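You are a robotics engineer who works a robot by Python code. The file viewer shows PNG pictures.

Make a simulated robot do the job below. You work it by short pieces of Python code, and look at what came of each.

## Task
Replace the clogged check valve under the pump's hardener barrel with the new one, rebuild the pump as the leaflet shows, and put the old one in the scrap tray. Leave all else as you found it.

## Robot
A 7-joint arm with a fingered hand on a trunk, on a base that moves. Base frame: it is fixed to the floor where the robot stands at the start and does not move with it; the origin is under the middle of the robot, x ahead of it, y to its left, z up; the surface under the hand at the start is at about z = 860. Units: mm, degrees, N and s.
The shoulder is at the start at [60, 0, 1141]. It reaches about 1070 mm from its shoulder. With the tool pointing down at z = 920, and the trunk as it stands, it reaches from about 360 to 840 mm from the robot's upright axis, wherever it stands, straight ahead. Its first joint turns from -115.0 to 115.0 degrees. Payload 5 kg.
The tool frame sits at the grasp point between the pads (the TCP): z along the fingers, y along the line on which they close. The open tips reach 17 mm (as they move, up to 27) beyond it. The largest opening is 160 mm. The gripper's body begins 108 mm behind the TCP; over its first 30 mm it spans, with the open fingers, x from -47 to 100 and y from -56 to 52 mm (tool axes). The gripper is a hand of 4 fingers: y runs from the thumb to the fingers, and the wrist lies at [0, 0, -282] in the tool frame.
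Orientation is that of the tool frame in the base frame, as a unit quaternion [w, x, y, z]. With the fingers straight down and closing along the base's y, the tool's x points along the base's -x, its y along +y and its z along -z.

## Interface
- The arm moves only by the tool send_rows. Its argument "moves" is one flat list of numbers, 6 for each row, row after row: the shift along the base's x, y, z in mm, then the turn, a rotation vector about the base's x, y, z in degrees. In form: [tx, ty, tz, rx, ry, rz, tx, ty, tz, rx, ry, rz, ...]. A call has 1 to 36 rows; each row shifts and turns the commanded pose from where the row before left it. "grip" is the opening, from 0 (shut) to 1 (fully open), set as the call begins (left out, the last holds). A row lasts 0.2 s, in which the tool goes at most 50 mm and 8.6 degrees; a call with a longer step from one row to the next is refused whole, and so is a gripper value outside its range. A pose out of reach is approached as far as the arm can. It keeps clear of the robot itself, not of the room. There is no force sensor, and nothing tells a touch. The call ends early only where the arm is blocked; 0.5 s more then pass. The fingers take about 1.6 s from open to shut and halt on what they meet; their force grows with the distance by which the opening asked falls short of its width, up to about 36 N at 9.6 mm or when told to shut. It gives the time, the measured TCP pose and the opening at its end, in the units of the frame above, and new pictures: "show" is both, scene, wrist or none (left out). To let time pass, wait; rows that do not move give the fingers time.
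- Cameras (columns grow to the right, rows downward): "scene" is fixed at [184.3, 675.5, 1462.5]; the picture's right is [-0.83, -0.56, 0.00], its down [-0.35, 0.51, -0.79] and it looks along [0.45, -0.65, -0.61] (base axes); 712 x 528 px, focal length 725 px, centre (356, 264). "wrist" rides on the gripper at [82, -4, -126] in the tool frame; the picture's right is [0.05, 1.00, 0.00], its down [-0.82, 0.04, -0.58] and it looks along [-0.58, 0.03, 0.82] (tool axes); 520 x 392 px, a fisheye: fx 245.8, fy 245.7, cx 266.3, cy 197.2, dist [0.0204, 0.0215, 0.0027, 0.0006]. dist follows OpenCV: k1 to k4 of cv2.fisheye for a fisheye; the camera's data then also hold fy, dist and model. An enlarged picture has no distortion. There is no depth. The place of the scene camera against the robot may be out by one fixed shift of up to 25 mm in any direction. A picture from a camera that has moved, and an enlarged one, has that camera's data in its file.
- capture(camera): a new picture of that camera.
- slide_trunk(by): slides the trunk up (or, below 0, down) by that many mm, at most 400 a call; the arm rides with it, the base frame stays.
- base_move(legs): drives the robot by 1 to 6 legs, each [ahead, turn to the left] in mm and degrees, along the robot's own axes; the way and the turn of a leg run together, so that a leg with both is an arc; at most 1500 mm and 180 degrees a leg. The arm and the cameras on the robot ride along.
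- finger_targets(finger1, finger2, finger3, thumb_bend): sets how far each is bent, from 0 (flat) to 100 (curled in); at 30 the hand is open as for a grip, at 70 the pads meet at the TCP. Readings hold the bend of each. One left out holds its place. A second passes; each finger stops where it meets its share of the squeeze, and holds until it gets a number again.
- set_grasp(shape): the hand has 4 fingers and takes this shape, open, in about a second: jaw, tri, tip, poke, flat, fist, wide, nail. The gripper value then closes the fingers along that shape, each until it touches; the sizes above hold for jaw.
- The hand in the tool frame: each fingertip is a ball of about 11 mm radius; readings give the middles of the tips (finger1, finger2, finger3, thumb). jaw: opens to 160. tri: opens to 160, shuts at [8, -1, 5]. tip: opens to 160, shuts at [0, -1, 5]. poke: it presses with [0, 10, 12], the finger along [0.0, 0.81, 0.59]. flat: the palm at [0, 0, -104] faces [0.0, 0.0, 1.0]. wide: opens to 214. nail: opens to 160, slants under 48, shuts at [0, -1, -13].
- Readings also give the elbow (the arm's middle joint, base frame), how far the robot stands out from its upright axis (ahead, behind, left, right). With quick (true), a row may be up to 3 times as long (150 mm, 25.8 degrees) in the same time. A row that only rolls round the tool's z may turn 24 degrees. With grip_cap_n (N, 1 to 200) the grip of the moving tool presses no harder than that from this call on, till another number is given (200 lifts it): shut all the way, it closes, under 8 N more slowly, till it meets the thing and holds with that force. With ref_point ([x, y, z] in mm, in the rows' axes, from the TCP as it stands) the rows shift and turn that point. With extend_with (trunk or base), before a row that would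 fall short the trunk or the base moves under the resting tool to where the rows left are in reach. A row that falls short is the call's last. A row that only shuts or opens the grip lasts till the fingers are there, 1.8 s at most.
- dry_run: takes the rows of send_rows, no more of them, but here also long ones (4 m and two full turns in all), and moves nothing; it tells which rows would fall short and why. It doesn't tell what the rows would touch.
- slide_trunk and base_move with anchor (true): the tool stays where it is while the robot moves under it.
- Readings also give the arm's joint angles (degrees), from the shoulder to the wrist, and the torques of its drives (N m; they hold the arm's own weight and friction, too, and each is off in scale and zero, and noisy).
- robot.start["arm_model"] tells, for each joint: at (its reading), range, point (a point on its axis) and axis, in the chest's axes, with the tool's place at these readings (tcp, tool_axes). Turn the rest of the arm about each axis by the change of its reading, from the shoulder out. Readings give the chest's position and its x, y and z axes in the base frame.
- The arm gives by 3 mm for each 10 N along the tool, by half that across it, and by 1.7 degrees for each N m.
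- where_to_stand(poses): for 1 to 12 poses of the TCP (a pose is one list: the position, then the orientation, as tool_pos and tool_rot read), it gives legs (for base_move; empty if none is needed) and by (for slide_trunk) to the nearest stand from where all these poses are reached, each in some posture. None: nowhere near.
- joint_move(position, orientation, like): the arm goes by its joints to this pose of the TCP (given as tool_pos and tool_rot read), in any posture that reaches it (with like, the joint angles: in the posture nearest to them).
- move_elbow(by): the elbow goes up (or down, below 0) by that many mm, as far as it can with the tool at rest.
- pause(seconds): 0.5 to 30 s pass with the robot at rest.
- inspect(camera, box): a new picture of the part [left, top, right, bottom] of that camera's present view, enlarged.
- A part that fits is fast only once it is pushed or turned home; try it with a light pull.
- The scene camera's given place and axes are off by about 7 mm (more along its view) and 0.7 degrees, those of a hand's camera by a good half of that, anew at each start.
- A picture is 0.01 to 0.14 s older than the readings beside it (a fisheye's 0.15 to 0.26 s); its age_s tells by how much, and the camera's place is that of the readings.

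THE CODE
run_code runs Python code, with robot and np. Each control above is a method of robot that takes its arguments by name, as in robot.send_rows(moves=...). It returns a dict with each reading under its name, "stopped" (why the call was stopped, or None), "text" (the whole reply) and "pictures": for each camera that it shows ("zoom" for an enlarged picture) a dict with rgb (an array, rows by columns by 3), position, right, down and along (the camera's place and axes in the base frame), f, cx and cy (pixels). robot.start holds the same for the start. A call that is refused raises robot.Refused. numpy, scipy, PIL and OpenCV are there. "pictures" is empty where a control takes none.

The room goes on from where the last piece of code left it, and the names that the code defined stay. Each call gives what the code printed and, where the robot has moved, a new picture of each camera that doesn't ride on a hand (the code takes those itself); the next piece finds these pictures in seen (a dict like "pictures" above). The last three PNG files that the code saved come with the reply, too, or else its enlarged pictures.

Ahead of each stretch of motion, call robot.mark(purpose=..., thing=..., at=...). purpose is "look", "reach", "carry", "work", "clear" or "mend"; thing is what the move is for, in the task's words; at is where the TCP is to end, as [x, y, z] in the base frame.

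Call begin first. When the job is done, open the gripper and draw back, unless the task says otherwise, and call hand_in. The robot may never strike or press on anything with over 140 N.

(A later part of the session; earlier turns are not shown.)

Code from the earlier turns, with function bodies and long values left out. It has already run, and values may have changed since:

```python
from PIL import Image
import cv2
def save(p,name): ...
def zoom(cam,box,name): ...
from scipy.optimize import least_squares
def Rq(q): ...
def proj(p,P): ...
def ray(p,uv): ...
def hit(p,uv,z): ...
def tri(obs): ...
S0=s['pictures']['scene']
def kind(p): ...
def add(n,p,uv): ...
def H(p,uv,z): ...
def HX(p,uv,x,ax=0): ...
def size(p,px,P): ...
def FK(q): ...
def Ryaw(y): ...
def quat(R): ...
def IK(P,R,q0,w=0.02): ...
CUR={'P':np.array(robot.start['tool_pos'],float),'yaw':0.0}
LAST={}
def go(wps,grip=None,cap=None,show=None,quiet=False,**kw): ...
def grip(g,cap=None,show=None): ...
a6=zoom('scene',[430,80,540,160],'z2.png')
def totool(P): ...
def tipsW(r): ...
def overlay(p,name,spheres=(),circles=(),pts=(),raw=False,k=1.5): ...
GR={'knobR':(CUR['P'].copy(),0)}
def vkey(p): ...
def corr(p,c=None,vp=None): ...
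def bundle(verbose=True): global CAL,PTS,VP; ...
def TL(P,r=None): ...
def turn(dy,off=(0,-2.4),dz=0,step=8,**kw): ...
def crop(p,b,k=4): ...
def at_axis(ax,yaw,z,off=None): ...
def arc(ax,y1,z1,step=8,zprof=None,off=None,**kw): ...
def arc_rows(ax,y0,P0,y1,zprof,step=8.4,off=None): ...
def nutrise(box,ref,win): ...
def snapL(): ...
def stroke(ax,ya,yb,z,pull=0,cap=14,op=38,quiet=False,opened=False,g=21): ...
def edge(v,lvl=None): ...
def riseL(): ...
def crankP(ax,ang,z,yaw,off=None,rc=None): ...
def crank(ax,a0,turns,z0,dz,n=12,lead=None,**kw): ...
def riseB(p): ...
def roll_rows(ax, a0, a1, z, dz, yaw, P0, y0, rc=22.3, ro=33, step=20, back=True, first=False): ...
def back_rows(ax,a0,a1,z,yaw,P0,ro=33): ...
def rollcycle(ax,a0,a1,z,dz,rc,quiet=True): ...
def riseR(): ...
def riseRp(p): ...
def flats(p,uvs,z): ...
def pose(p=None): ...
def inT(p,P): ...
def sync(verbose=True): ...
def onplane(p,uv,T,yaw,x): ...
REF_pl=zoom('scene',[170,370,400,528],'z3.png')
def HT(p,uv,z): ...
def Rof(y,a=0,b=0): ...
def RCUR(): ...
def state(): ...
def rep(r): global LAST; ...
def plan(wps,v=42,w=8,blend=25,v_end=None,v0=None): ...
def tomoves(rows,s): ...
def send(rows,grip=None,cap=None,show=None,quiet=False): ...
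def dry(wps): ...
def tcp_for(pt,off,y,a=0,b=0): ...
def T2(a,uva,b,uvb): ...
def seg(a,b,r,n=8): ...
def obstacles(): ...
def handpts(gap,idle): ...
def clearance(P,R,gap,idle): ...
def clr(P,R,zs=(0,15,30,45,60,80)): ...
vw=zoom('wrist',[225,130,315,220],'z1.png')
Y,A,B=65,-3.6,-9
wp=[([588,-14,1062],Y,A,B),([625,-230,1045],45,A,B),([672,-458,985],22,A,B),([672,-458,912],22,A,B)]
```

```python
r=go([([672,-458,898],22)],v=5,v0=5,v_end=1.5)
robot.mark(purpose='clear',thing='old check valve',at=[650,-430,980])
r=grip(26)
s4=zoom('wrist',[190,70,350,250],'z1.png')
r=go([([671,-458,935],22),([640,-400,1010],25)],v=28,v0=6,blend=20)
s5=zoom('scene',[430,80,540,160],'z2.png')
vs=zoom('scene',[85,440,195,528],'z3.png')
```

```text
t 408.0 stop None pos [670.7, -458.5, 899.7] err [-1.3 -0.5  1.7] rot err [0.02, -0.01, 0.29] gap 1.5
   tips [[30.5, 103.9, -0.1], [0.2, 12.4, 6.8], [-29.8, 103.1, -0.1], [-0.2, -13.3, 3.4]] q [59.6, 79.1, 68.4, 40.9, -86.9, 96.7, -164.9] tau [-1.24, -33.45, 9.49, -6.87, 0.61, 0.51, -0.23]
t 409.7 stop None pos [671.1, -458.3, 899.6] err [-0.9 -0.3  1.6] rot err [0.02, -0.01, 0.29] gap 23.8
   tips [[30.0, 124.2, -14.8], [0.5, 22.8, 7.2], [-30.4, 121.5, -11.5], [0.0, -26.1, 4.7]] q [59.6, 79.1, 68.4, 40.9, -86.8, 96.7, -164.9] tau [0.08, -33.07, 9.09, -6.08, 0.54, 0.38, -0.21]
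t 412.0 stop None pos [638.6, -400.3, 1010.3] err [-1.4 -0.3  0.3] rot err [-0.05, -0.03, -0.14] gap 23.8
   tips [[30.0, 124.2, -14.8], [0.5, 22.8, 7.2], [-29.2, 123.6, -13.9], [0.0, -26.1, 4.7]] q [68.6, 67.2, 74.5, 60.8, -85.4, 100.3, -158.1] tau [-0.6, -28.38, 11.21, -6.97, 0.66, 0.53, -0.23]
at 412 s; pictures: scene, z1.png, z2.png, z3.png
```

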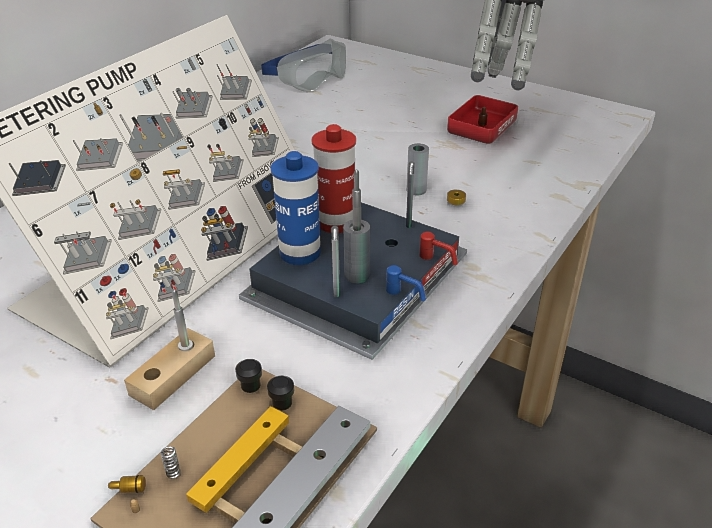

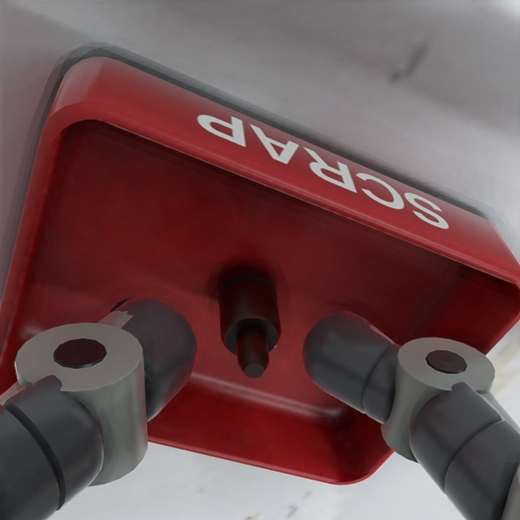

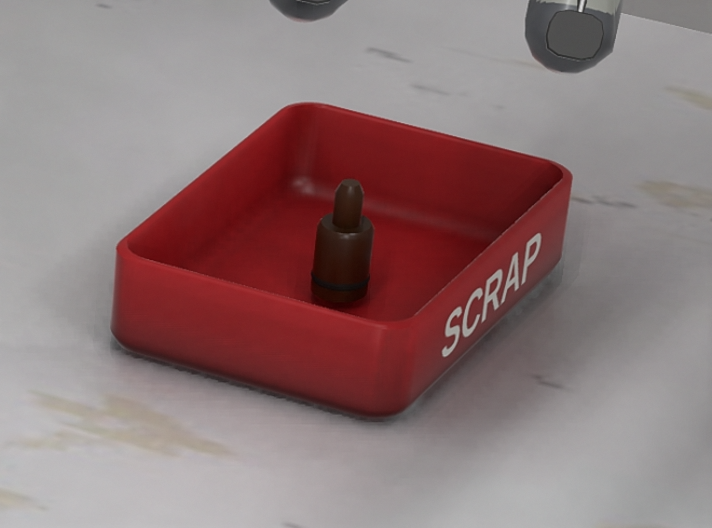

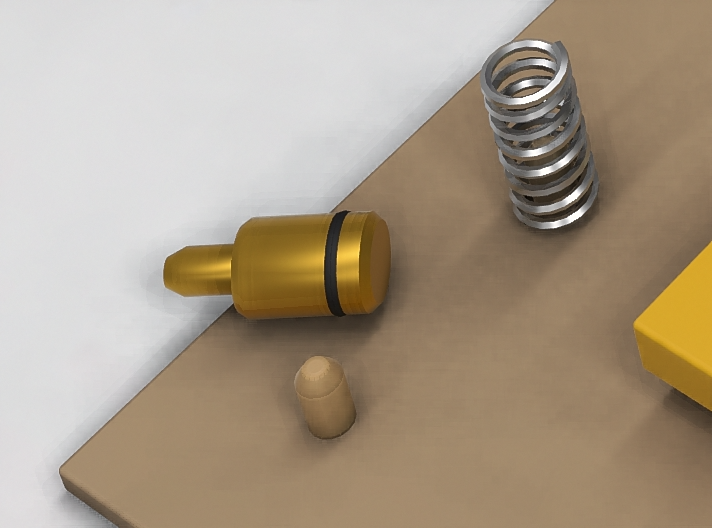

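```python
Vb,e=T2(vw,(248,250),vs,(375,264));print('base',Vb,e)
Vt,e=T2(vw,(192,392),vs,(166,272));print('tip',Vt,e)
Vb2=H(vs,(375,264),875);Vt2=H(vs,(166,272),875);print(Vb2,Vt2,H(vw,(248,250),875),H(vw,(192,392),875))
print('shoulder',H(vs,(236,268),875),'peg2',H(vs,(331,418),866.8),H(vs,(316,367),881),H(vw,(358,280),866.8))
print('mat edge',H(vs,(555,0),866.8),H(vs,(60,468),866.8),H(vw,(0,85),866.8),H(vw,(305,452),866.8))
print('table edge',H(S0,(368,527),861),H(S0,(470,378),861))
print('plate holes',[H(REF_pl,uv,886.4) for uv in [(542,205),(463,300),(297,496)]])
hd=np.degrees(np.arctan2(*(Vt2-Vb2)[1::-1]));print('heading',hd,np.linalg.norm(Vt2-Vb2))
```

```text
base [595.4 430.9 875.3] [0.5, 0.5]
tip [620.7 451.  876. ] [0.3, 0.3]
[595.  430.7 875. ] [621.8 450.7 875. ] [596.  431.4 875. ] [620.7 451.4 875. ]
shoulder [613.  443.9 875. ] peg2 [584.8 451.3 866.8] [584.2 451.4 881. ] [584.4 452.6 866.8]
mat edge [615.6 372.6 866.8] [613.1 481.4 866.8] [615.6 385.9 866.8] [613.1 482.  866.8]
table edge [394.2 339.4 861. ] [403.1 115.9 861. ]
plate holes [array([470.4, 267.8, 886.4]), array([469.1, 313.4, 886.4]), array([467.4, 397.2, 886.4])]
heading 36.81103631657251 33.416775553705634
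at 412 s; pictures: none, as the robot has not moved
```

```python
vb=np.array([595.4,430.9,875.1]);u=np.array([np.cos(np.radians(37.8)),np.sin(np.radians(37.8)),0]);lat=np.array([-u[1],u[0],0])
cl=np.array([0,35,2.4]);cl/=np.linalg.norm(cl)
def solve_pick(b,slope):
    def f(x):
        c=Rof(x[0],x[1],b).apply(cl);return [c@u,c[2]-np.sin(np.radians(slope))]
    return least_squares(f,[38,-8]).x
BP=14;yp,ap=solve_pick(BP,4.3);print(yp,ap)
PC=np.array([-0.3,1.0,5.2])   # middle of the pinch, camera frame estimate
pick=tcp_for(vb+18*u+[0,0,2.7],PC,yp,ap,BP);print(pick)
Rp=Rof(yp,ap,BP);v_t=Rp.inv().apply(u);print('valve axis in tool',v_t)
# set-down: find a for given b so that the valve is upright
def tilt(y,a,b): return np.degrees(np.arccos(Rof(y,a,b).apply(v_t)[2]))
for b in (-65,-70,-76):
    s=least_squares(lambda x:[Rof(0,x[0],b).apply(v_t)[1]],[-4]).x;print(b,s,tilt(0,s[0],b))
down=tcp_for([467,420.5,904.6],PC,0,-3.9,-70)
dry([([590,-100,1100],30,-4,0),([590,330,1060],36,-6,8),(pick+[0,0,60],yp,ap,BP),(pick,yp,ap,BP),(pick+[0,0,65],yp,ap,BP),([540,430,960],20,-5,-30),(down+[0,0,40],0,-3.9,-70),(down,0,-3.9,-70)])
```

```text
38.87419072783615 -8.354610732566595
[611.4 441.2 882.7]
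valve axis in tool [-1.   0.  -0.2]
-65 [-3.9] 10.95967133557359
-70 [-3.9] 5.959671335573559
-76 [-3.9] 0.0403286644125145
every row is in reach
fingertips at the last pose, as now bent (base frame): [[429.0, 542.0, 887.0], [467.0, 442.0, 905.0], [451.0, 542.0, 943.0], [468.0, 393.0, 905.0]]
at 412 s; pictures: scene
```

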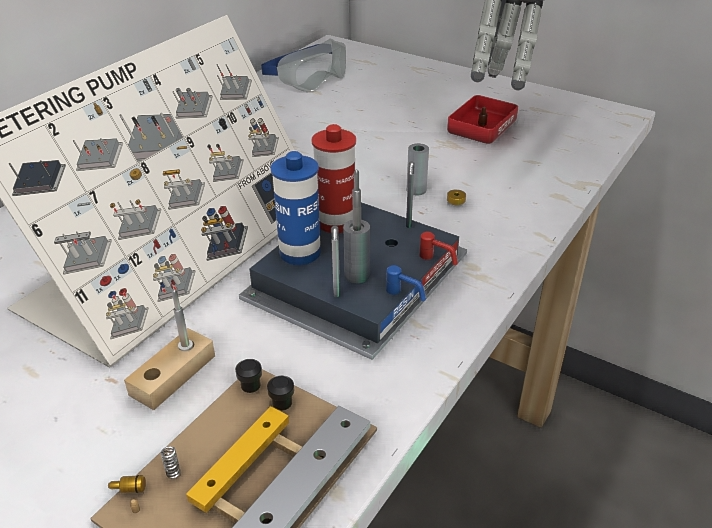

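```python
sync()
robot.mark(purpose='mend',thing='new check valve (knocked over)',at=[float(v) for v in pick])
r=go([([590,-150,1100],28,-4,-5),([585,250,1095],35,-6,4),(pick+[-3,-10,110],yp,ap,BP-2),(pick+[0,0,26],yp,ap,BP)],grip=25,v=44,v_end=4,blend=50)
s1=zoom('wrist',[220,120,320,220],'z1.png')
s2=zoom('scene',[60,400,230,528],'z2.png')
```

```text
sync [-0.7 -0.1  0.9]
t 418.0 stop None pos [611.9, 442.7, 909.3] err [0.5 1.5 0.6] rot err [0.2, -0.14, -0.05] gap 23.1
   tips [[30.0, 124.2, -14.8], [0.5, 22.8, 7.2], [-30.4, 125.0, -15.2], [0.0, -25.6, 3.7]] q [-23.6, 78.9, 56.3, 28.7, -85.4, 119.7, -121.0] tau [0.43, -35.45, 7.13, -7.69, 0.64, 0.8, -0.14]
at 418 s; pictures: scene, z1.png, z2.png
```

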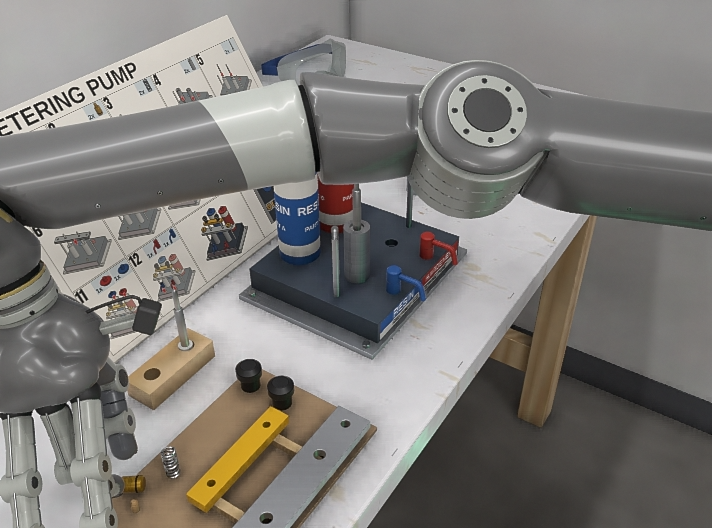

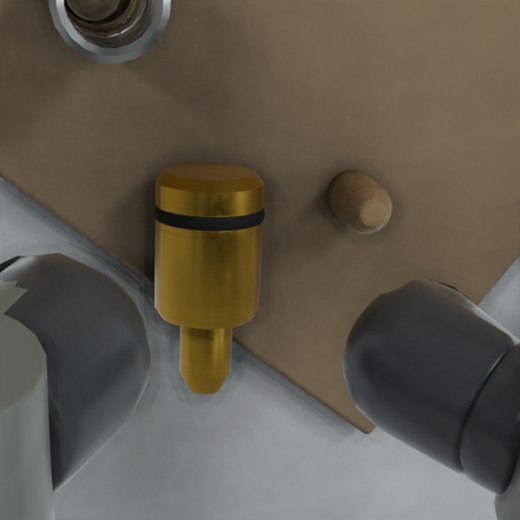

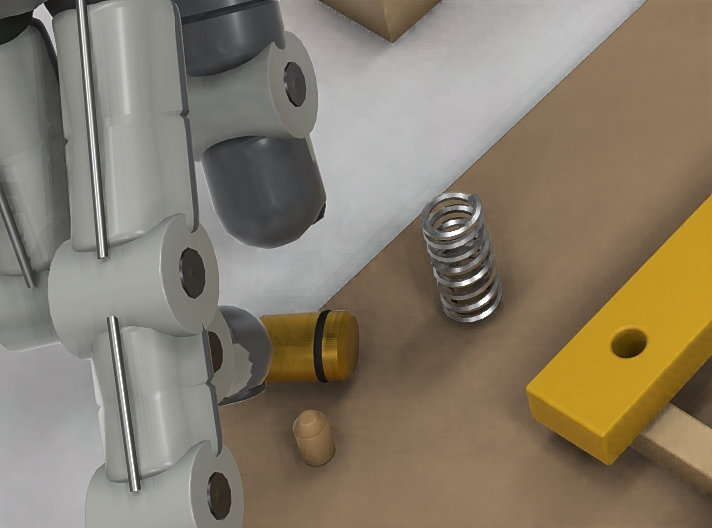

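```python
print(LAST['elbow'])
T,R=pose(s1)
pts={k:H(s1,uv,z) for k,uv,z in [('baseL',(155,184),875.1),('baseR',(265,184),875.1),('shL',(155,306),875.1),('shR',(259,310),875.1),('tip',(205,389),875.1),('peg',(374,212),881)]}
th=HT(s1,(150,362),3.9);fg=HT(s1,(344,364),6.6);print(th,fg)
pc=T+R.apply((th+fg)/2)
for k,P in pts.items(): print(k,P,'along',round((P-pc)@u,1),'lat',round((P-pc)@lat,1))
print('pinch',pc,'thumb',T+R.apply(th),'finger',T+R.apply(fg),T,CUR['P'])
```

```text
[398.0, 185.0, 1193.2]
[  0.1 -11.2   3.9] [-0.7 14.1  6.6]
baseL [601.1 425.5 875.1] along -17.3 lat -9.4
baseR [591.1 438.4 875.1] along -17.3 lat 6.9
shL [615.7 437.  875.1] along 1.2 lat -9.3
shR [606.6 450.2 875.1] along 2.1 lat 6.8
tip [621.6 451.7 875.1] along 14.9 lat -1.3
peg [584.1 452.2 881. ] along -14.4 lat 22.1
pinch [609.  443.6 904.4] thumb [616.6 433.3 903.9] finger [601.4 453.8 904.8] [611.1 442.4 909.3] [611.4 441.2 908.7]
at 418 s; pictures: none, as the robot has not moved
```

```python
d=-0.6*u-1.2*lat
r=go([(CUR['P']+d+[0,0,-8],yp),(CUR['P']+d+[0,0,-26.5],yp)],v=6,v0=5,v_end=1.5,blend=2)
s3=zoom('wrist',[220,120,320,220],'z1.png')
s4=zoom('scene',[80,440,190,528],'z2.png')
```

```text
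t 419.7 stop None pos [613.1, 440.4, 883.0] err [1.4 0.6 0.8] rot err [0.11, -0.28, -0.15] gap 23.3
   tips [[30.0, 124.2, -14.8], [0.5, 22.8, 7.2], [-30.4, 125.0, -15.2], [0.0, -25.6, 3.7]] q [-23.1, 80.0, 56.6, 29.8, -85.0, 117.4, -119.5] tau [-1.2, -32.18, 6.4, -7.18, 0.56, 0.53, -0.28]
at 420 s; pictures: scene, z1.png, z2.png
```

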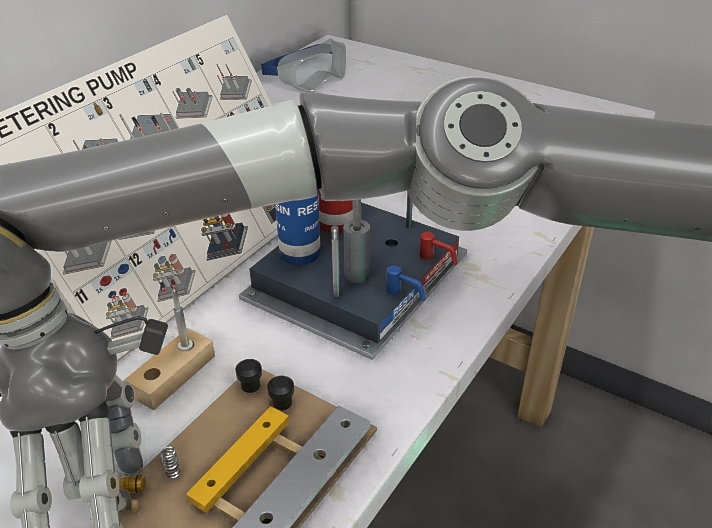

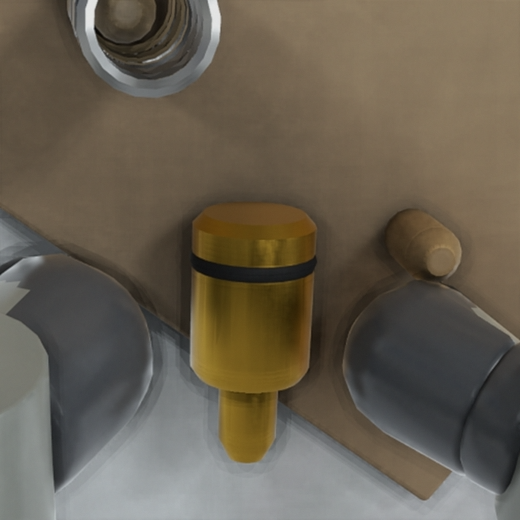

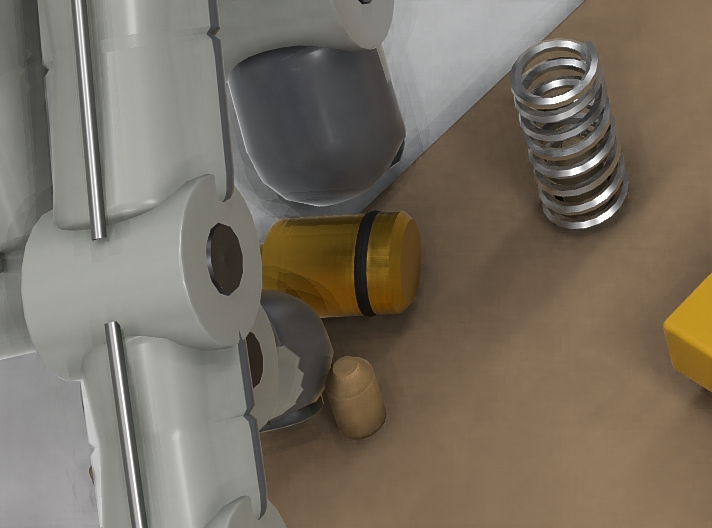

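```python
r=send(np.array([np.r_[-0.1*u,0],np.r_[-0.4*u,0],np.r_[-0.8*u,0]]),grip=20,quiet=True)
r=grip(8,cap=6)
s3=zoom('wrist',[220,120,320,220],'z1.png')
r=send(np.array([[0,0,1.5,0],[0,0,2.5,0],[0,0,3,0]]))
s5=zoom('wrist',[220,120,320,220],'z2.png')
s4=zoom('scene',[80,440,190,528],'z3.png')
```

```text
t 421.6 stop None pos [612.6, 439.1, 883.1] err [1.9 0.1 0.9] rot err [-0.14, -0.13, 0.14] gap 16.6
   tips [[29.5, 122.1, -13.9], [-0.2, 15.1, 4.7], [-29.8, 121.4, -12.7], [0.0, -22.5, 3.7]] q [-23.1, 79.9, 56.4, 30.0, -85.0, 117.4, -119.7] tau [-1.33, -31.39, 6.43, -5.69, 1.37, 2.11, -0.12]
t 422.7 stop None pos [611.1, 439.9, 888.2] err [ 0.4  0.9 -1. ] rot err [-0.13, 0.12, 0.03] gap 14.7
   tips [[29.8, 99.1, 2.5], [-0.2, 15.1, 4.7], [-30.1, 99.0, 3.2], [0.4, -19.8, 3.0]] q [-23.0, 79.4, 56.2, 30.1, -84.8, 118.2, -119.9] tau [-0.61, -34.0, 6.6, -7.96, 0.62, 1.0, -0.29]
at 423 s; pictures: scene, z1.png, z2.png, z3.png
```

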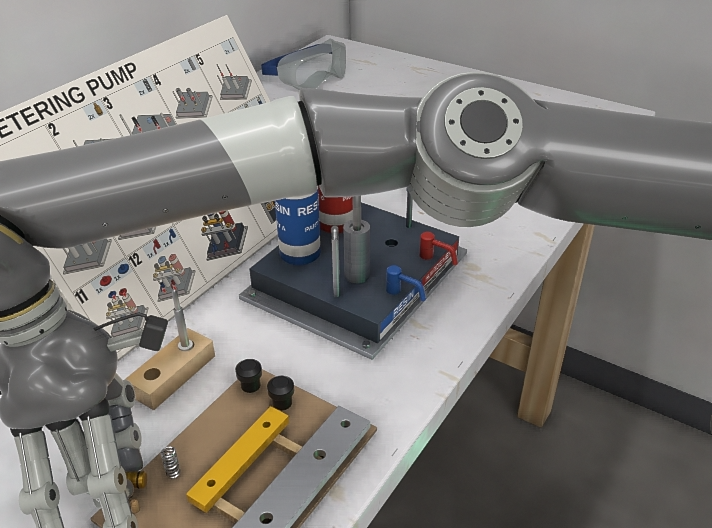

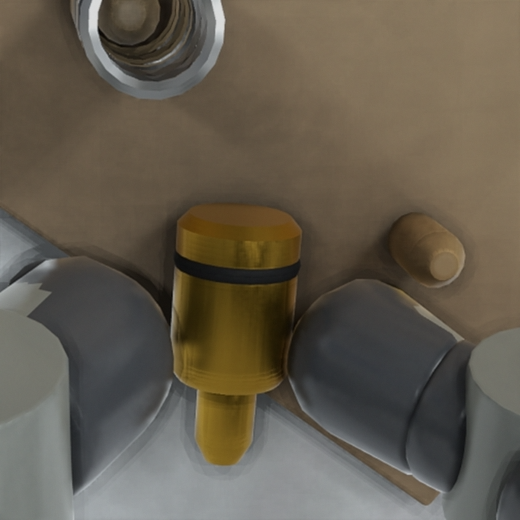

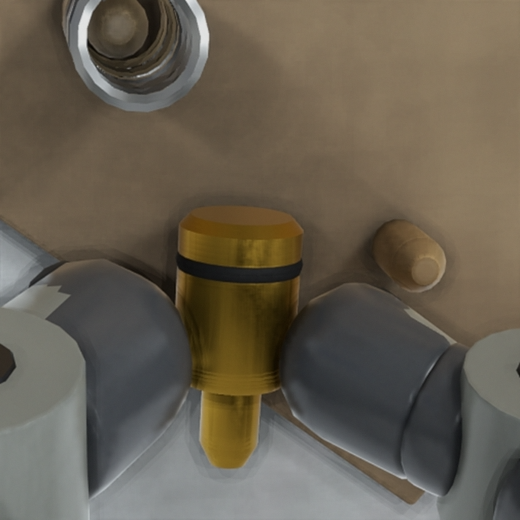

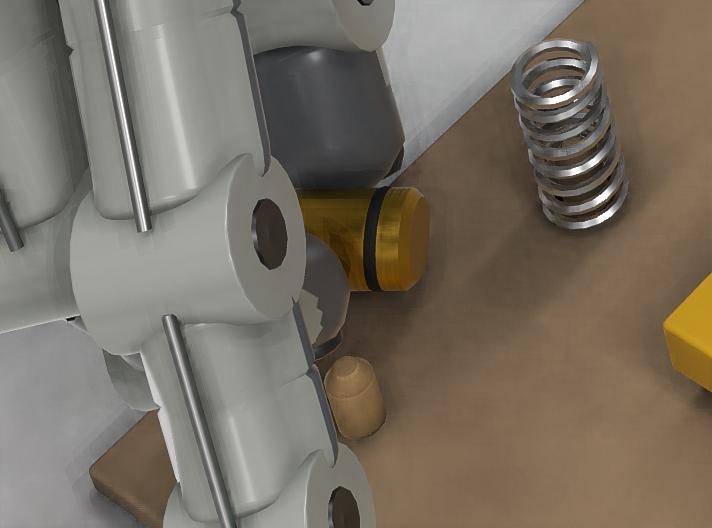

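```python
r=rep(robot.pause(seconds=1.5))
s6=zoom('wrist',[220,120,320,220],'t.png')
b=(150,190,330,480)
Image.fromarray(np.hstack([crop(s5,b,2.5),crop(s6,b,2.5)])).save('z1.png')
def shift(a,b_,box):
    A=cv2.cvtColor(np.ascontiguousarray(a['rgb']).astype(np.uint8),cv2.COLOR_RGB2GRAY).astype(np.float32);B=cv2.cvtColor(np.ascontiguousarray(b_['rgb']).astype(np.uint8),cv2.COLOR_RGB2GRAY).astype(np.float32)
    t=A[box[1]:box[3],box[0]:box[2]];m=cv2.matchTemplate(B[box[1]-25:box[3]+25,box[0]-25:box[2]+25],t,cv2.TM_CCOEFF_NORMED)
    j,i=np.unravel_index(m.argmax(),m.shape);return i-25,j-25,round(float(m.max()),2)
print(shift(s5,s6,(170,200,310,290)),shift(s5,s6,(190,395,270,475)))
```

```text
t 424.2 stop None pos [611.2, 439.9, 888.6] err [ 0.5  0.9 -0.6] rot err [-0.18, 0.23, -0.08] gap 9.9
   tips [[30.3, 109.5, -3.9], [0.5, 12.7, 5.3], [-29.2, 110.3, -3.8], [-0.1, -17.4, 3.9]] q [-23.1, 79.5, 56.1, 29.9, -84.8, 118.3, -120.1] tau [-0.38, -33.48, 6.46, -7.48, 0.58, 0.76, -0.26]
(np.int64(2), np.int64(2), 0.86) (np.int64(-1), np.int64(-3), 0.89)
at 424 s; pictures: scene, t.png, z1.png
```

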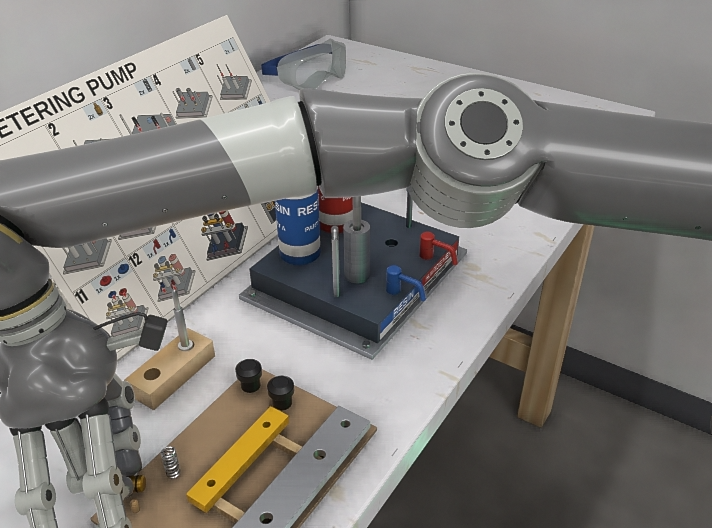

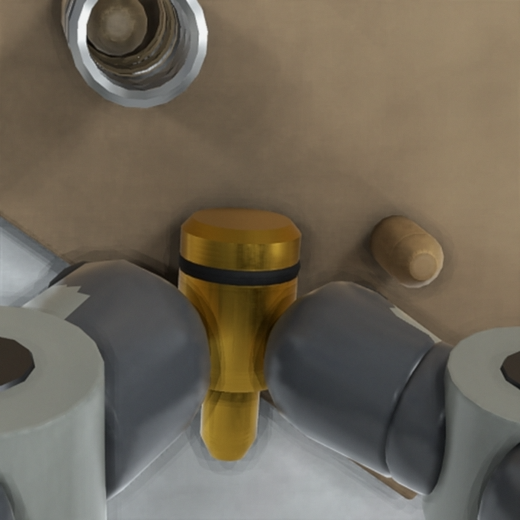

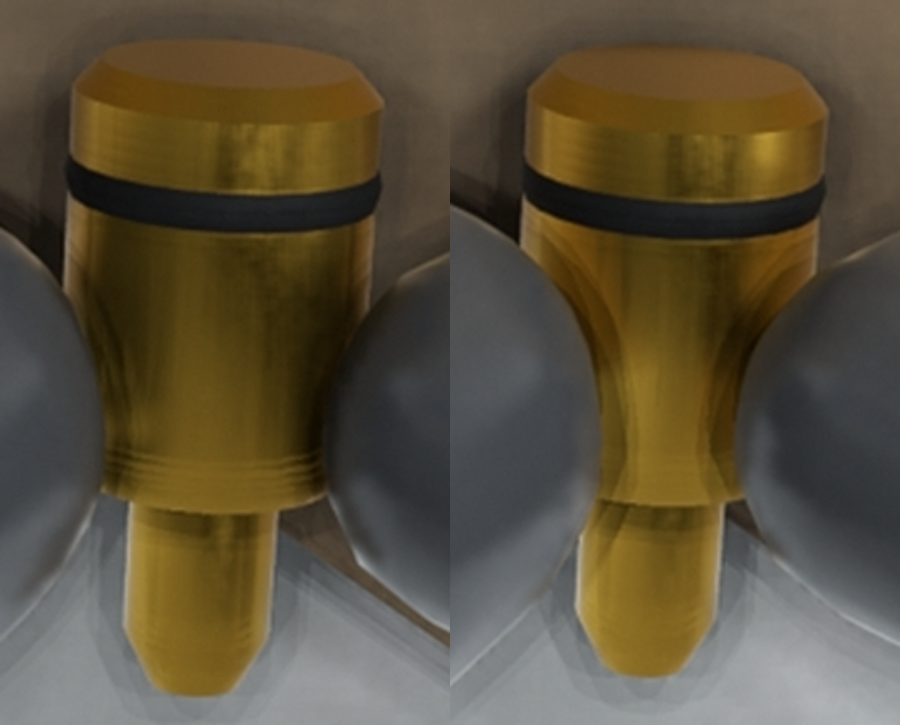

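```python
r=grip(24)
s1=zoom('wrist',[220,120,320,220],'z1.png')
s4=zoom('scene',[80,440,190,528],'z2.png')
```

```text
t 425.7 stop None pos [611.5, 439.7, 888.4] err [ 0.8  0.7 -0.8] rot err [-0.18, 0.23, -0.08] gap 24.1
   tips [[29.8, 123.3, -15.3], [0.7, 22.0, 5.8], [-30.6, 122.3, -12.3], [-0.3, -23.9, 4.3]] q [-23.1, 79.5, 56.1, 29.8, -84.8, 118.3, -120.1] tau [-1.43, -33.66, 6.66, -7.71, 0.82, 1.19, -0.33]
at 426 s; pictures: scene, z1.png, z2.png
```

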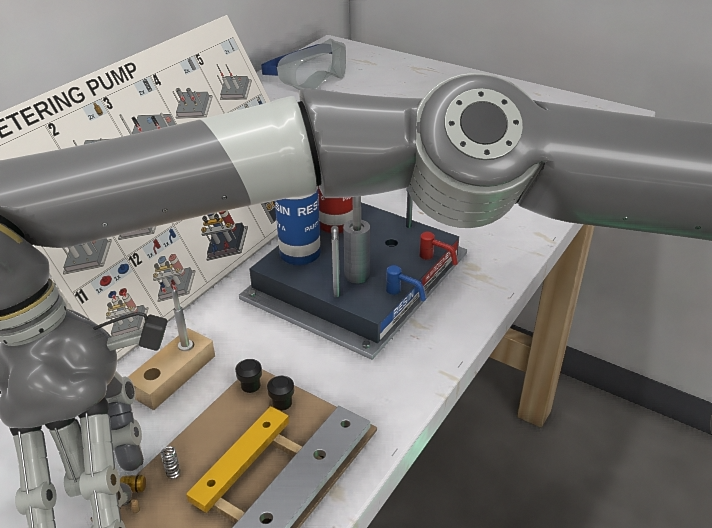

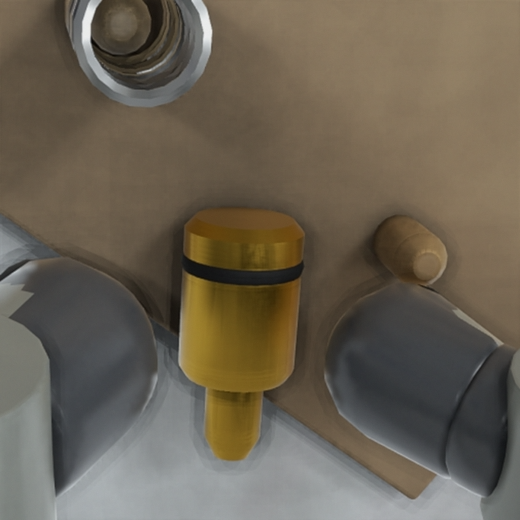

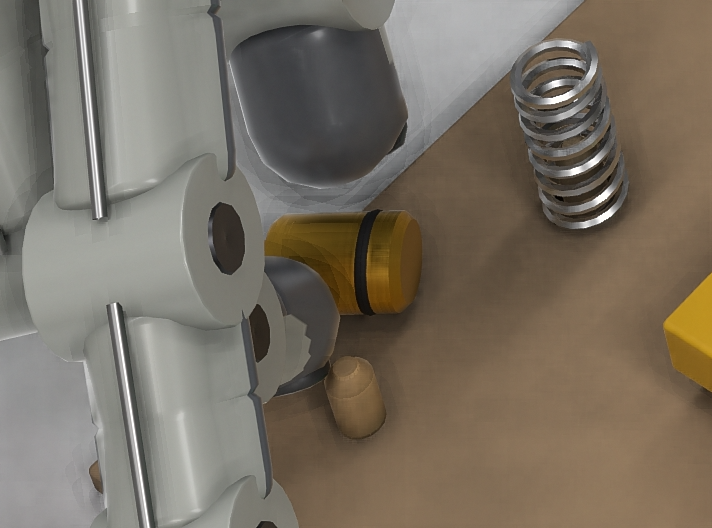

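```python
import inspect as _i
from PIL import Image
r1=robot.capture(camera='scene'); r2=robot.capture(camera='wrist')
Image.fromarray(r1['pictures']['scene']['rgb']).resize((1424,1056),Image.LANCZOS).save('s.png')
Image.fromarray(r2['pictures']['wrist']['rgb']).resize((1040,784),Image.LANCZOS).save('w.png')
print(r2['text'])
```

```text
taken
at 426 s; pictures: s.png, w.png
```

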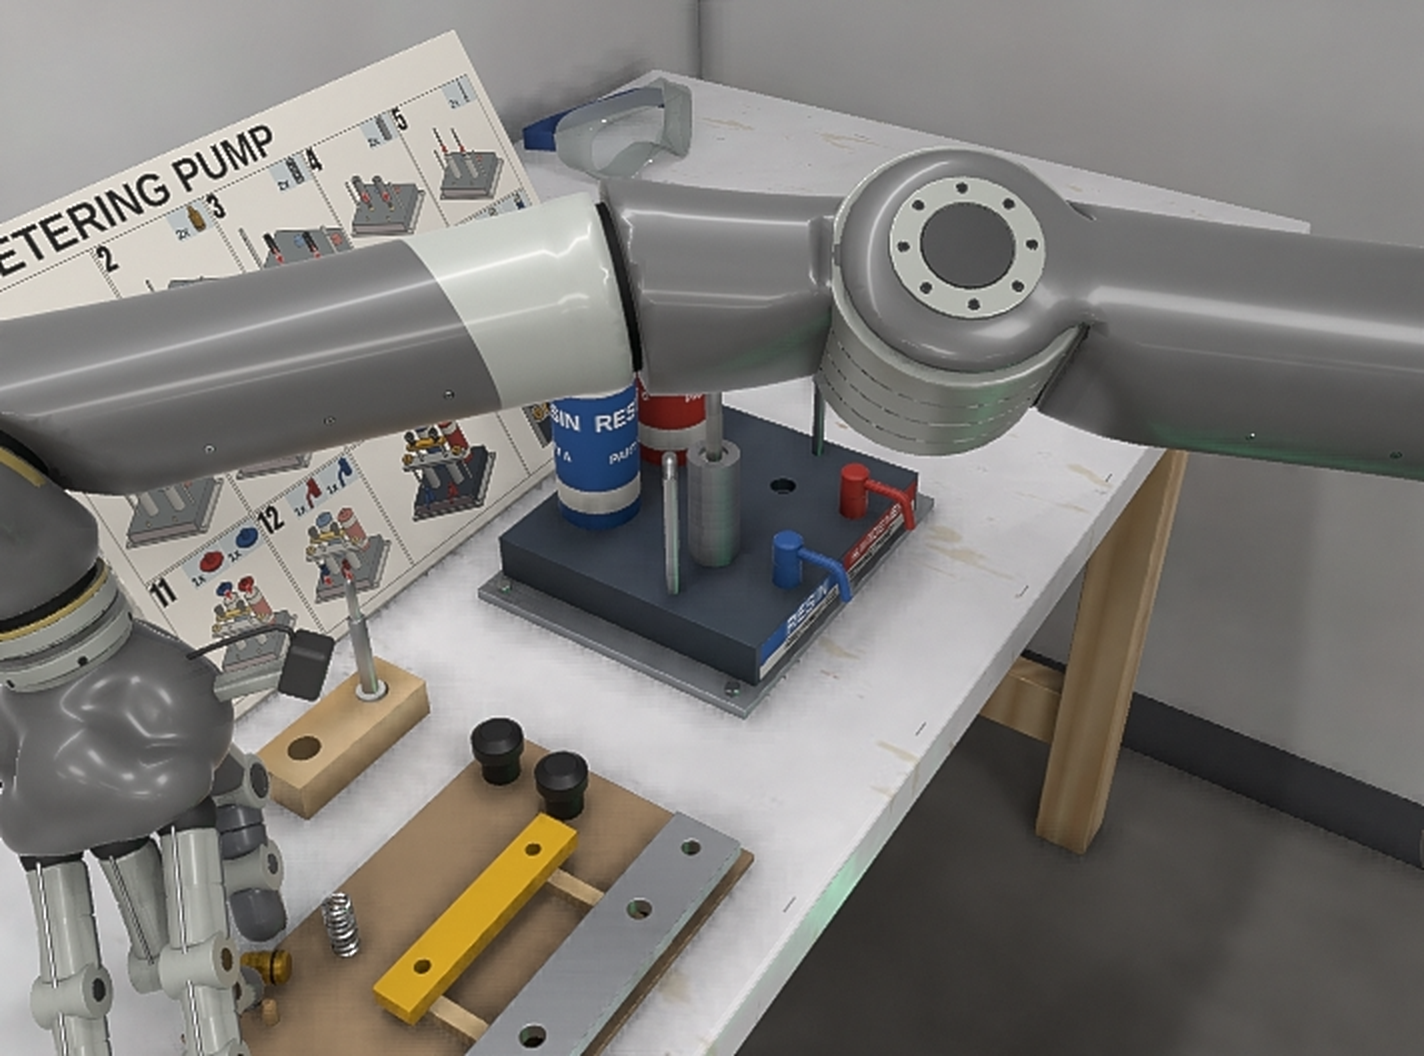

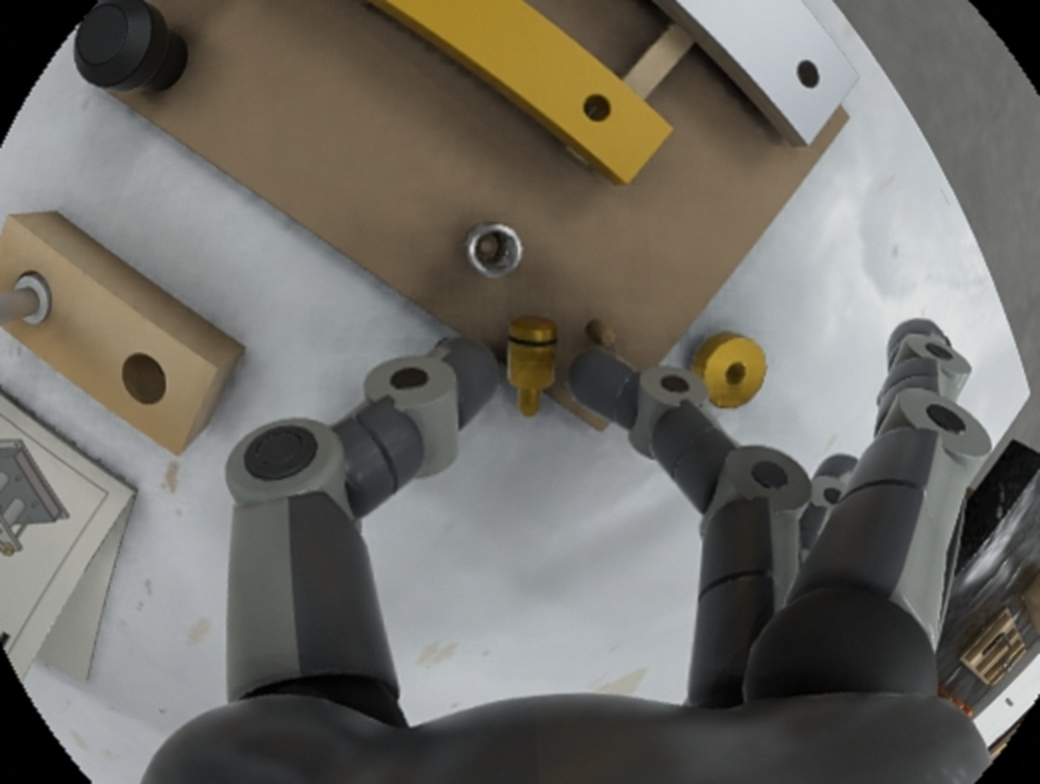

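```python
pw=zoom('wrist',[190,100,400,250],'a.png')
ps=zoom('scene',[90,420,210,528],'b.png')
rep(LAST)
```

```text
t 425.7 stop None pos [611.5, 439.7, 888.4] err [ 0.8  0.7 -0.8] rot err [-0.18, 0.23, -0.08] gap 24.1
   tips [[29.8, 123.3, -15.3], [0.7, 22.0, 5.8], [-30.6, 122.3, -12.3], [-0.3, -23.9, 4.3]] q [-23.1, 79.5, 56.1, 29.8, -84.8, 118.3, -120.1] tau [-1.43, -33.66, 6.66, -7.71, 0.82, 1.19, -0.33]
at 426 s; pictures: a.png, b.png
```

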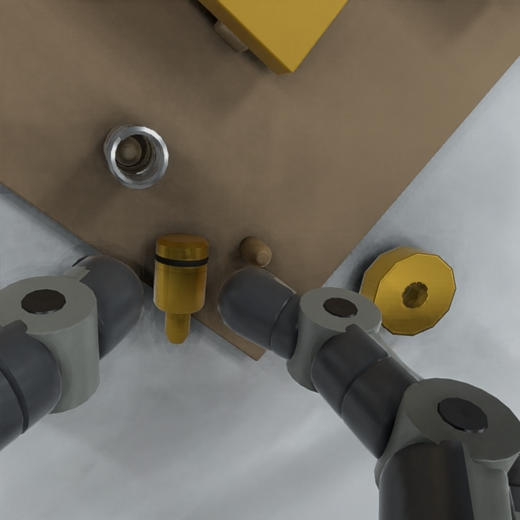

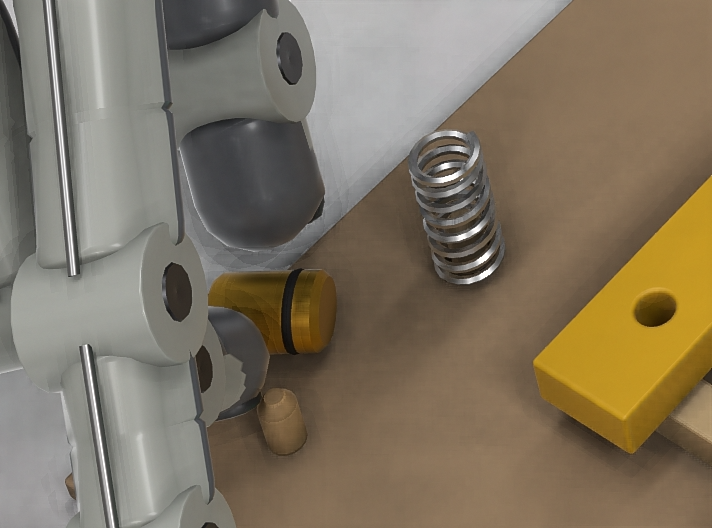

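```python
robot.mark(purpose='mend',thing='new check valve',at=[611,442,900])
go([((611.5,440.5,905),38.5,-7,12),((611,441,935),38,-4,8)],v=30,blend=8)
r=robot.set_grasp(shape='nail');rep(r)
go([((611,441,922),38,-4,10)],grip=27,cap=200,v=4,v0=2,v_end=3)
pw=zoom('wrist',[170,90,400,290],'a.png')
ps=zoom('scene',[70,400,210,528],'b.png')
print(LAST['bend'])
```

```text
t 427.0 stop None pos [609.8, 441.0, 936.0] err [-1.2  0.   1. ] rot err [-0.01, -0.03, 0.1] gap 24.2
   tips [[29.8, 123.3, -15.3], [0.2, 23.0, 6.7], [-29.3, 122.4, -12.9], [-0.3, -23.9, 4.3]] q [-17.0, 72.0, 60.3, 46.2, -84.8, 108.3, -106.7] tau [-0.29, -32.42, 9.01, -8.85, 0.64, 0.76, -0.27]
t 427.9 stop None pos [609.9, 441.0, 936.5] err [-1.1  0.   1.5] rot err [-0.04, 0.08, 0.1] gap 160.0
   tips [[29.8, 123.3, -15.3], [-0.4, 89.1, 6.9], [-29.3, 122.4, -12.9], [-0.6, -86.6, 5.6]] q [-17.1, 72.0, 60.2, 46.1, -84.7, 108.3, -106.8] tau [-0.42, -32.61, 9.02, -7.6, 0.4, 0.66, -0.26]
t 429.4 stop None pos [610.3, 440.4, 921.8] err [-0.7 -0.6 -0.2] rot err [0.18, -0.01, -0.03] gap 82.1
   tips [[29.8, 123.3, -15.3], [0.3, 41.4, 1.3], [-29.7, 120.9, -11.5], [0.1, -59.9, 4.0]] q [-19.0, 73.9, 58.4, 42.2, -84.7, 110.6, -109.7] tau [0.25, -33.33, 7.81, -7.77, 0.46, 0.65, -0.21]
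[2.0, 55.0, 3.0, 45.0]
at 430 s; pictures: scene, a.png, b.png
```

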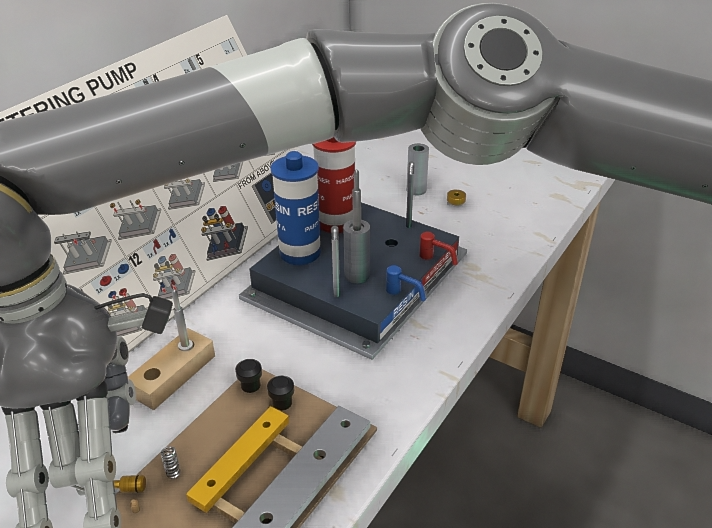

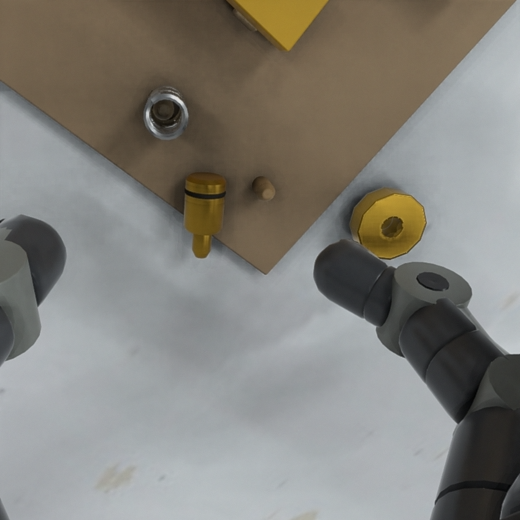

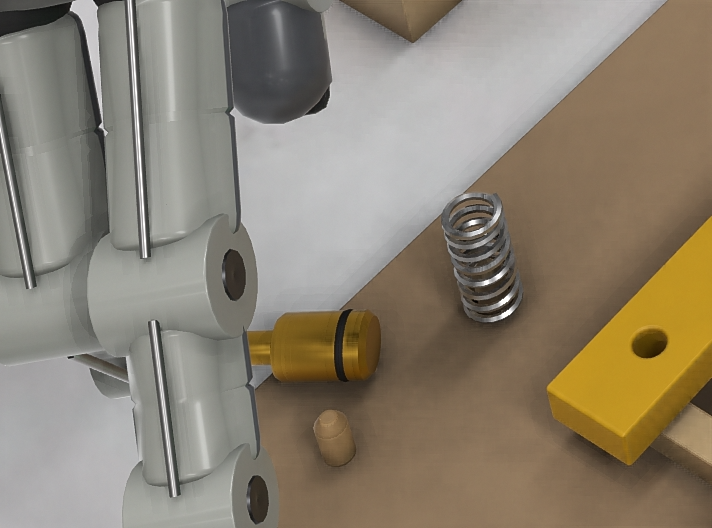

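```python
r=go([((611,441,915),38,-4,10)],v=4,v0=3,v_end=3)
pw=zoom('wrist',[170,90,400,290],'a.png')
ps=zoom('scene',[70,400,210,528],'b.png')
print(LAST['bend'])
```

```text
t 431.4 stop None pos [610.6, 442.0, 914.7] err [-0.4  1.  -0.3] rot err [0.16, 0.09, 0.08] gap 27.7
   tips [[29.8, 123.3, -15.3], [0.1, 23.6, -10.9], [-30.1, 125.1, -14.9], [-0.6, -26.1, -13.7]] q [-18.9, 74.3, 58.4, 42.6, -84.5, 109.8, -109.1] tau [-0.22, -33.16, 8.49, -9.07, 0.56, 0.76, -0.33]
[2.0, 68.0, 1.0, 54.0]
at 431 s; pictures: scene, a.png, b.png
```

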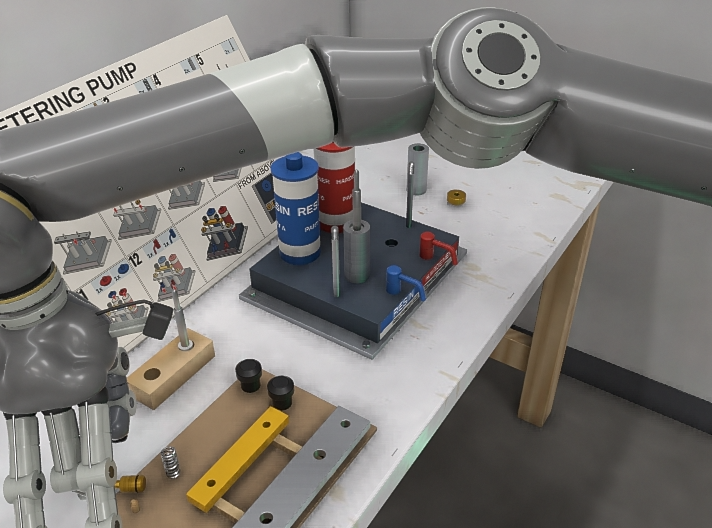

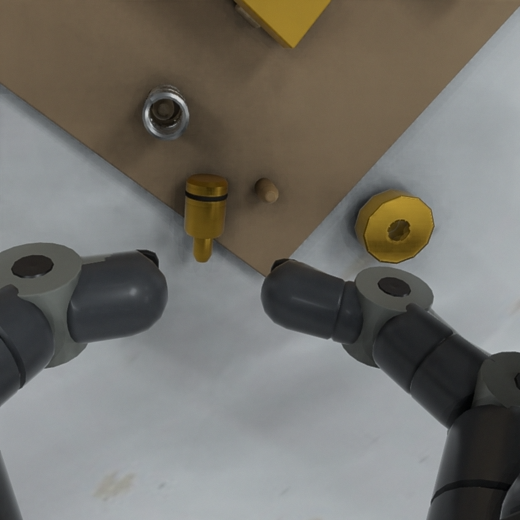

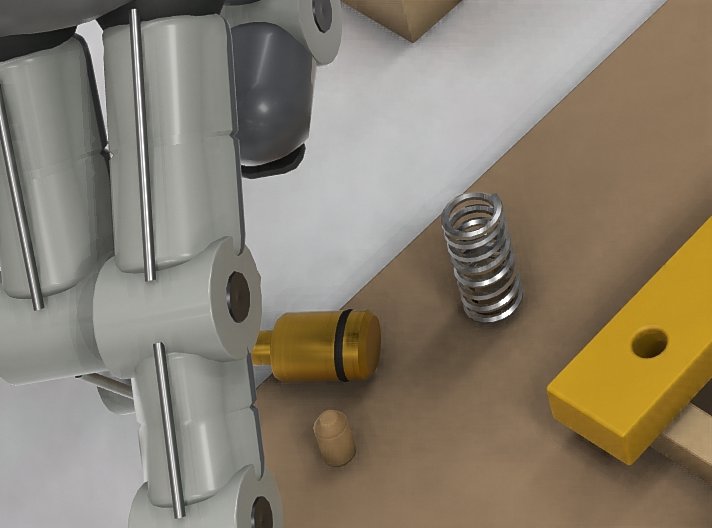

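```python
pw2=zoom('wrist',[215,175,315,265],'a.png')
ps2=zoom('scene',[100,395,160,455],'b.png')
C=tipsW(LAST);print(C)
overlay(pw,'c.png',spheres=[(C[1],11),(C[3],11)])
print(pw2['rgb'].shape,ps2['rgb'].shape)
```

```text
[[515.6 522.4 943.7]
 [598.2 461.2 927.1]
 [560.9 560.2 933.1]
 [629.3 422.4 926.2]]
(520, 520, 3) (528, 712, 3)
at 431 s; pictures: a.png, b.png, c.png
```

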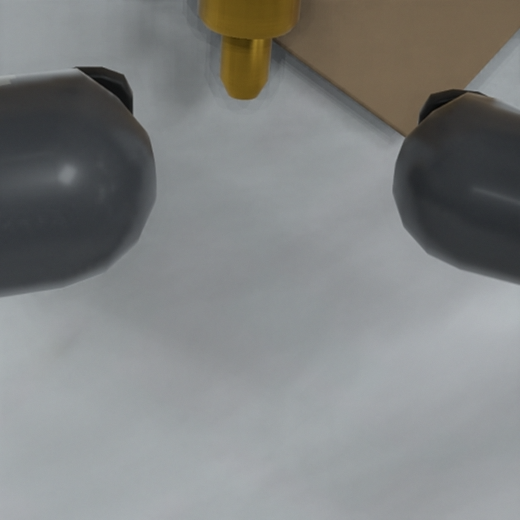

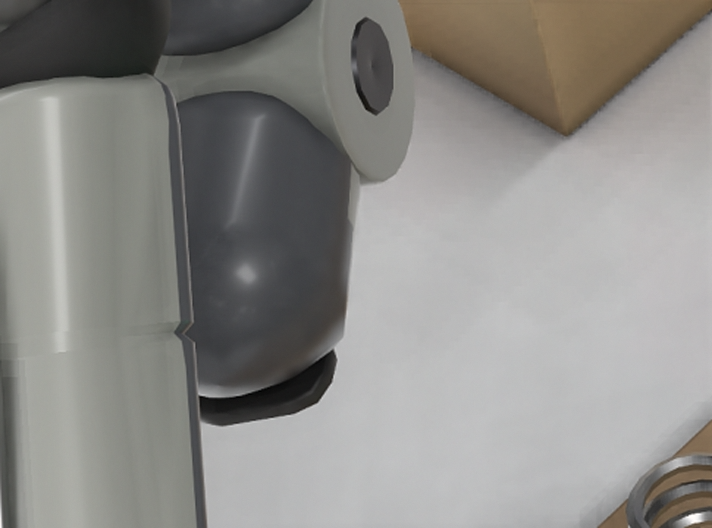

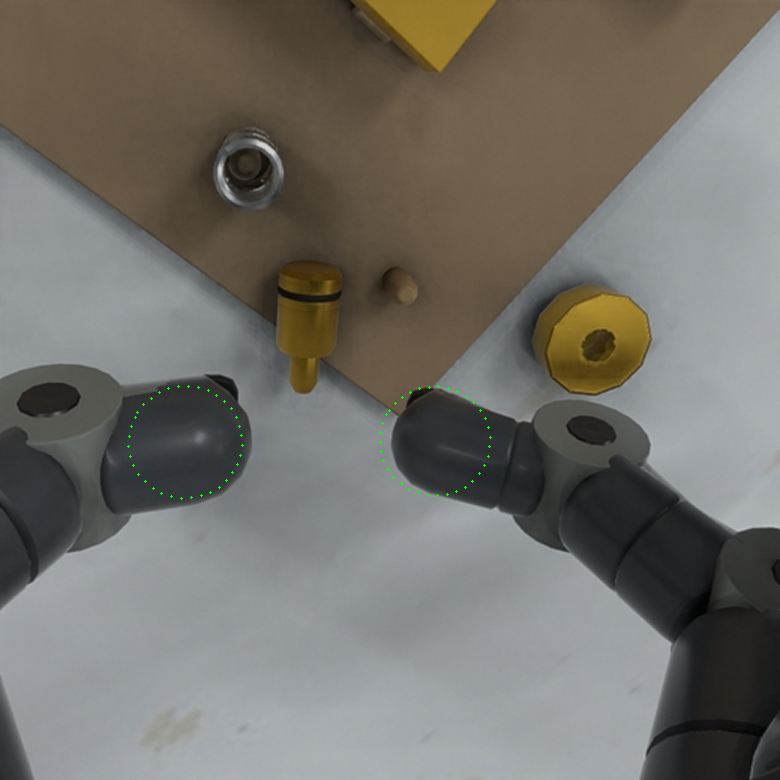

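```python
def fitcone(p,uvs):
    q=corr(p);D=np.array([ray(q,uv) for uv in uvs]);D/=np.linalg.norm(D,axis=1)[:,None]
    x=np.linalg.lstsq(D,np.ones(len(D)),rcond=None)[0];c=1/np.linalg.norm(x);return q['position'],x*c,np.degrees(np.arccos(c))
o1,d1,a1=fitcone(pw2,[(133,115),(148,137),(156,170),(155,195),(140,235),(108,268),(70,286)])
o2,d2,a2=fitcone(ps2,[(345,310),(343,335),(334,350),(310,368),(280,383),(245,394),(215,397),(200,395)])
A=np.c_[d1,-d2];t=np.linalg.lstsq(A,o2-o1,rcond=None)[0]
X1=o1+d1*t[0];X2=o2+d2*t[1]
print('thumb',inT(pw2,X1),inT(pw2,X2),t,t[0]*np.sin(np.radians(a1)),t[1]*np.sin(np.radians(a2)))
o3,d3,a3=fitcone(pw2,[(418,125),(403,143),(394,175),(393,195),(403,225),(427,253),(460,267)])
T,R=pose(pw2);oo=R.inv().apply(o3-T);dd=R.inv().apply(d3);s=-oo[0]/dd[0];print('finger',oo+dd*s,s*np.sin(np.radians(a3)))
oo=R.inv().apply(o1-T);dd=R.inv().apply(d1);s=-oo[0]/dd[0];print('thumb',oo+dd*s,s*np.sin(np.radians(a1)))
for a,b in [((126,75),(318,403)),((133,95),(290,415)),((105,68),(335,378)),((126,75),(290,415))]:
    X,e=T2(pw2,a,ps2,b);print(inT(pw2,X),e)
def HTx(p,uv,x):
    T,R=pose(p);q=corr(p);o=R.inv().apply(q['position']-T);d=R.inv().apply(ray(q,uv));return o+d*(x-o[0])/d[0]
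for x in (4,6,8): print(x,HTx(pw2,(126,75),x),HTx(pw2,(133,95),x),'|',HTx(pw2,(430,95),x),HTx(pw2,(420,113),x))
# joint caps
print('DIP caps',HTx(pw,(32,265),13),HTx(pw,(394,286),11))
p3=zoom('wrist',[225,180,255,210],'a.png');p4=zoom('wrist',[283,183,313,213],'b.png')
```

```text
thumb [  1.1 -24.8 -15.2] [  2.1 -24.6 -14.5] [142.7 743.2] 12.238090809298612 11.573754363007467
finger [  0.   25.2 -11.5] 9.931923237091771
thumb [  0.  -25.  -13.8] 12.391760186299086
[  8.  -16.9  -3.1] [0.1, 0.1]
[  5.  -16.1  -2.8] [0.1, 0.1]
[  9.7 -19.2  -4.2] [0.2, 0.2]
[  5.3 -17.2  -1.1] [1.1, 1.1]
4 [  4.  -17.5   2.9] [  4.  -16.2  -1.5] | [ 4.  20.5  1.3] [ 4.  18.8 -2.8]
6 [  6.  -17.2  -0.2] [  6.  -16.   -4.5] | [ 6.  19.9 -1.7] [ 6.  18.3 -5.7]
8 [  8.  -16.9  -3.3] [  8.  -15.7  -7.5] | [ 8.  19.3 -4.8] [ 8.  17.7 -8.7]
DIP caps [ 13.  -48.5 -19.6] [ 11.   50.5 -19.6]
at 431 s; pictures: a.png, b.png
```

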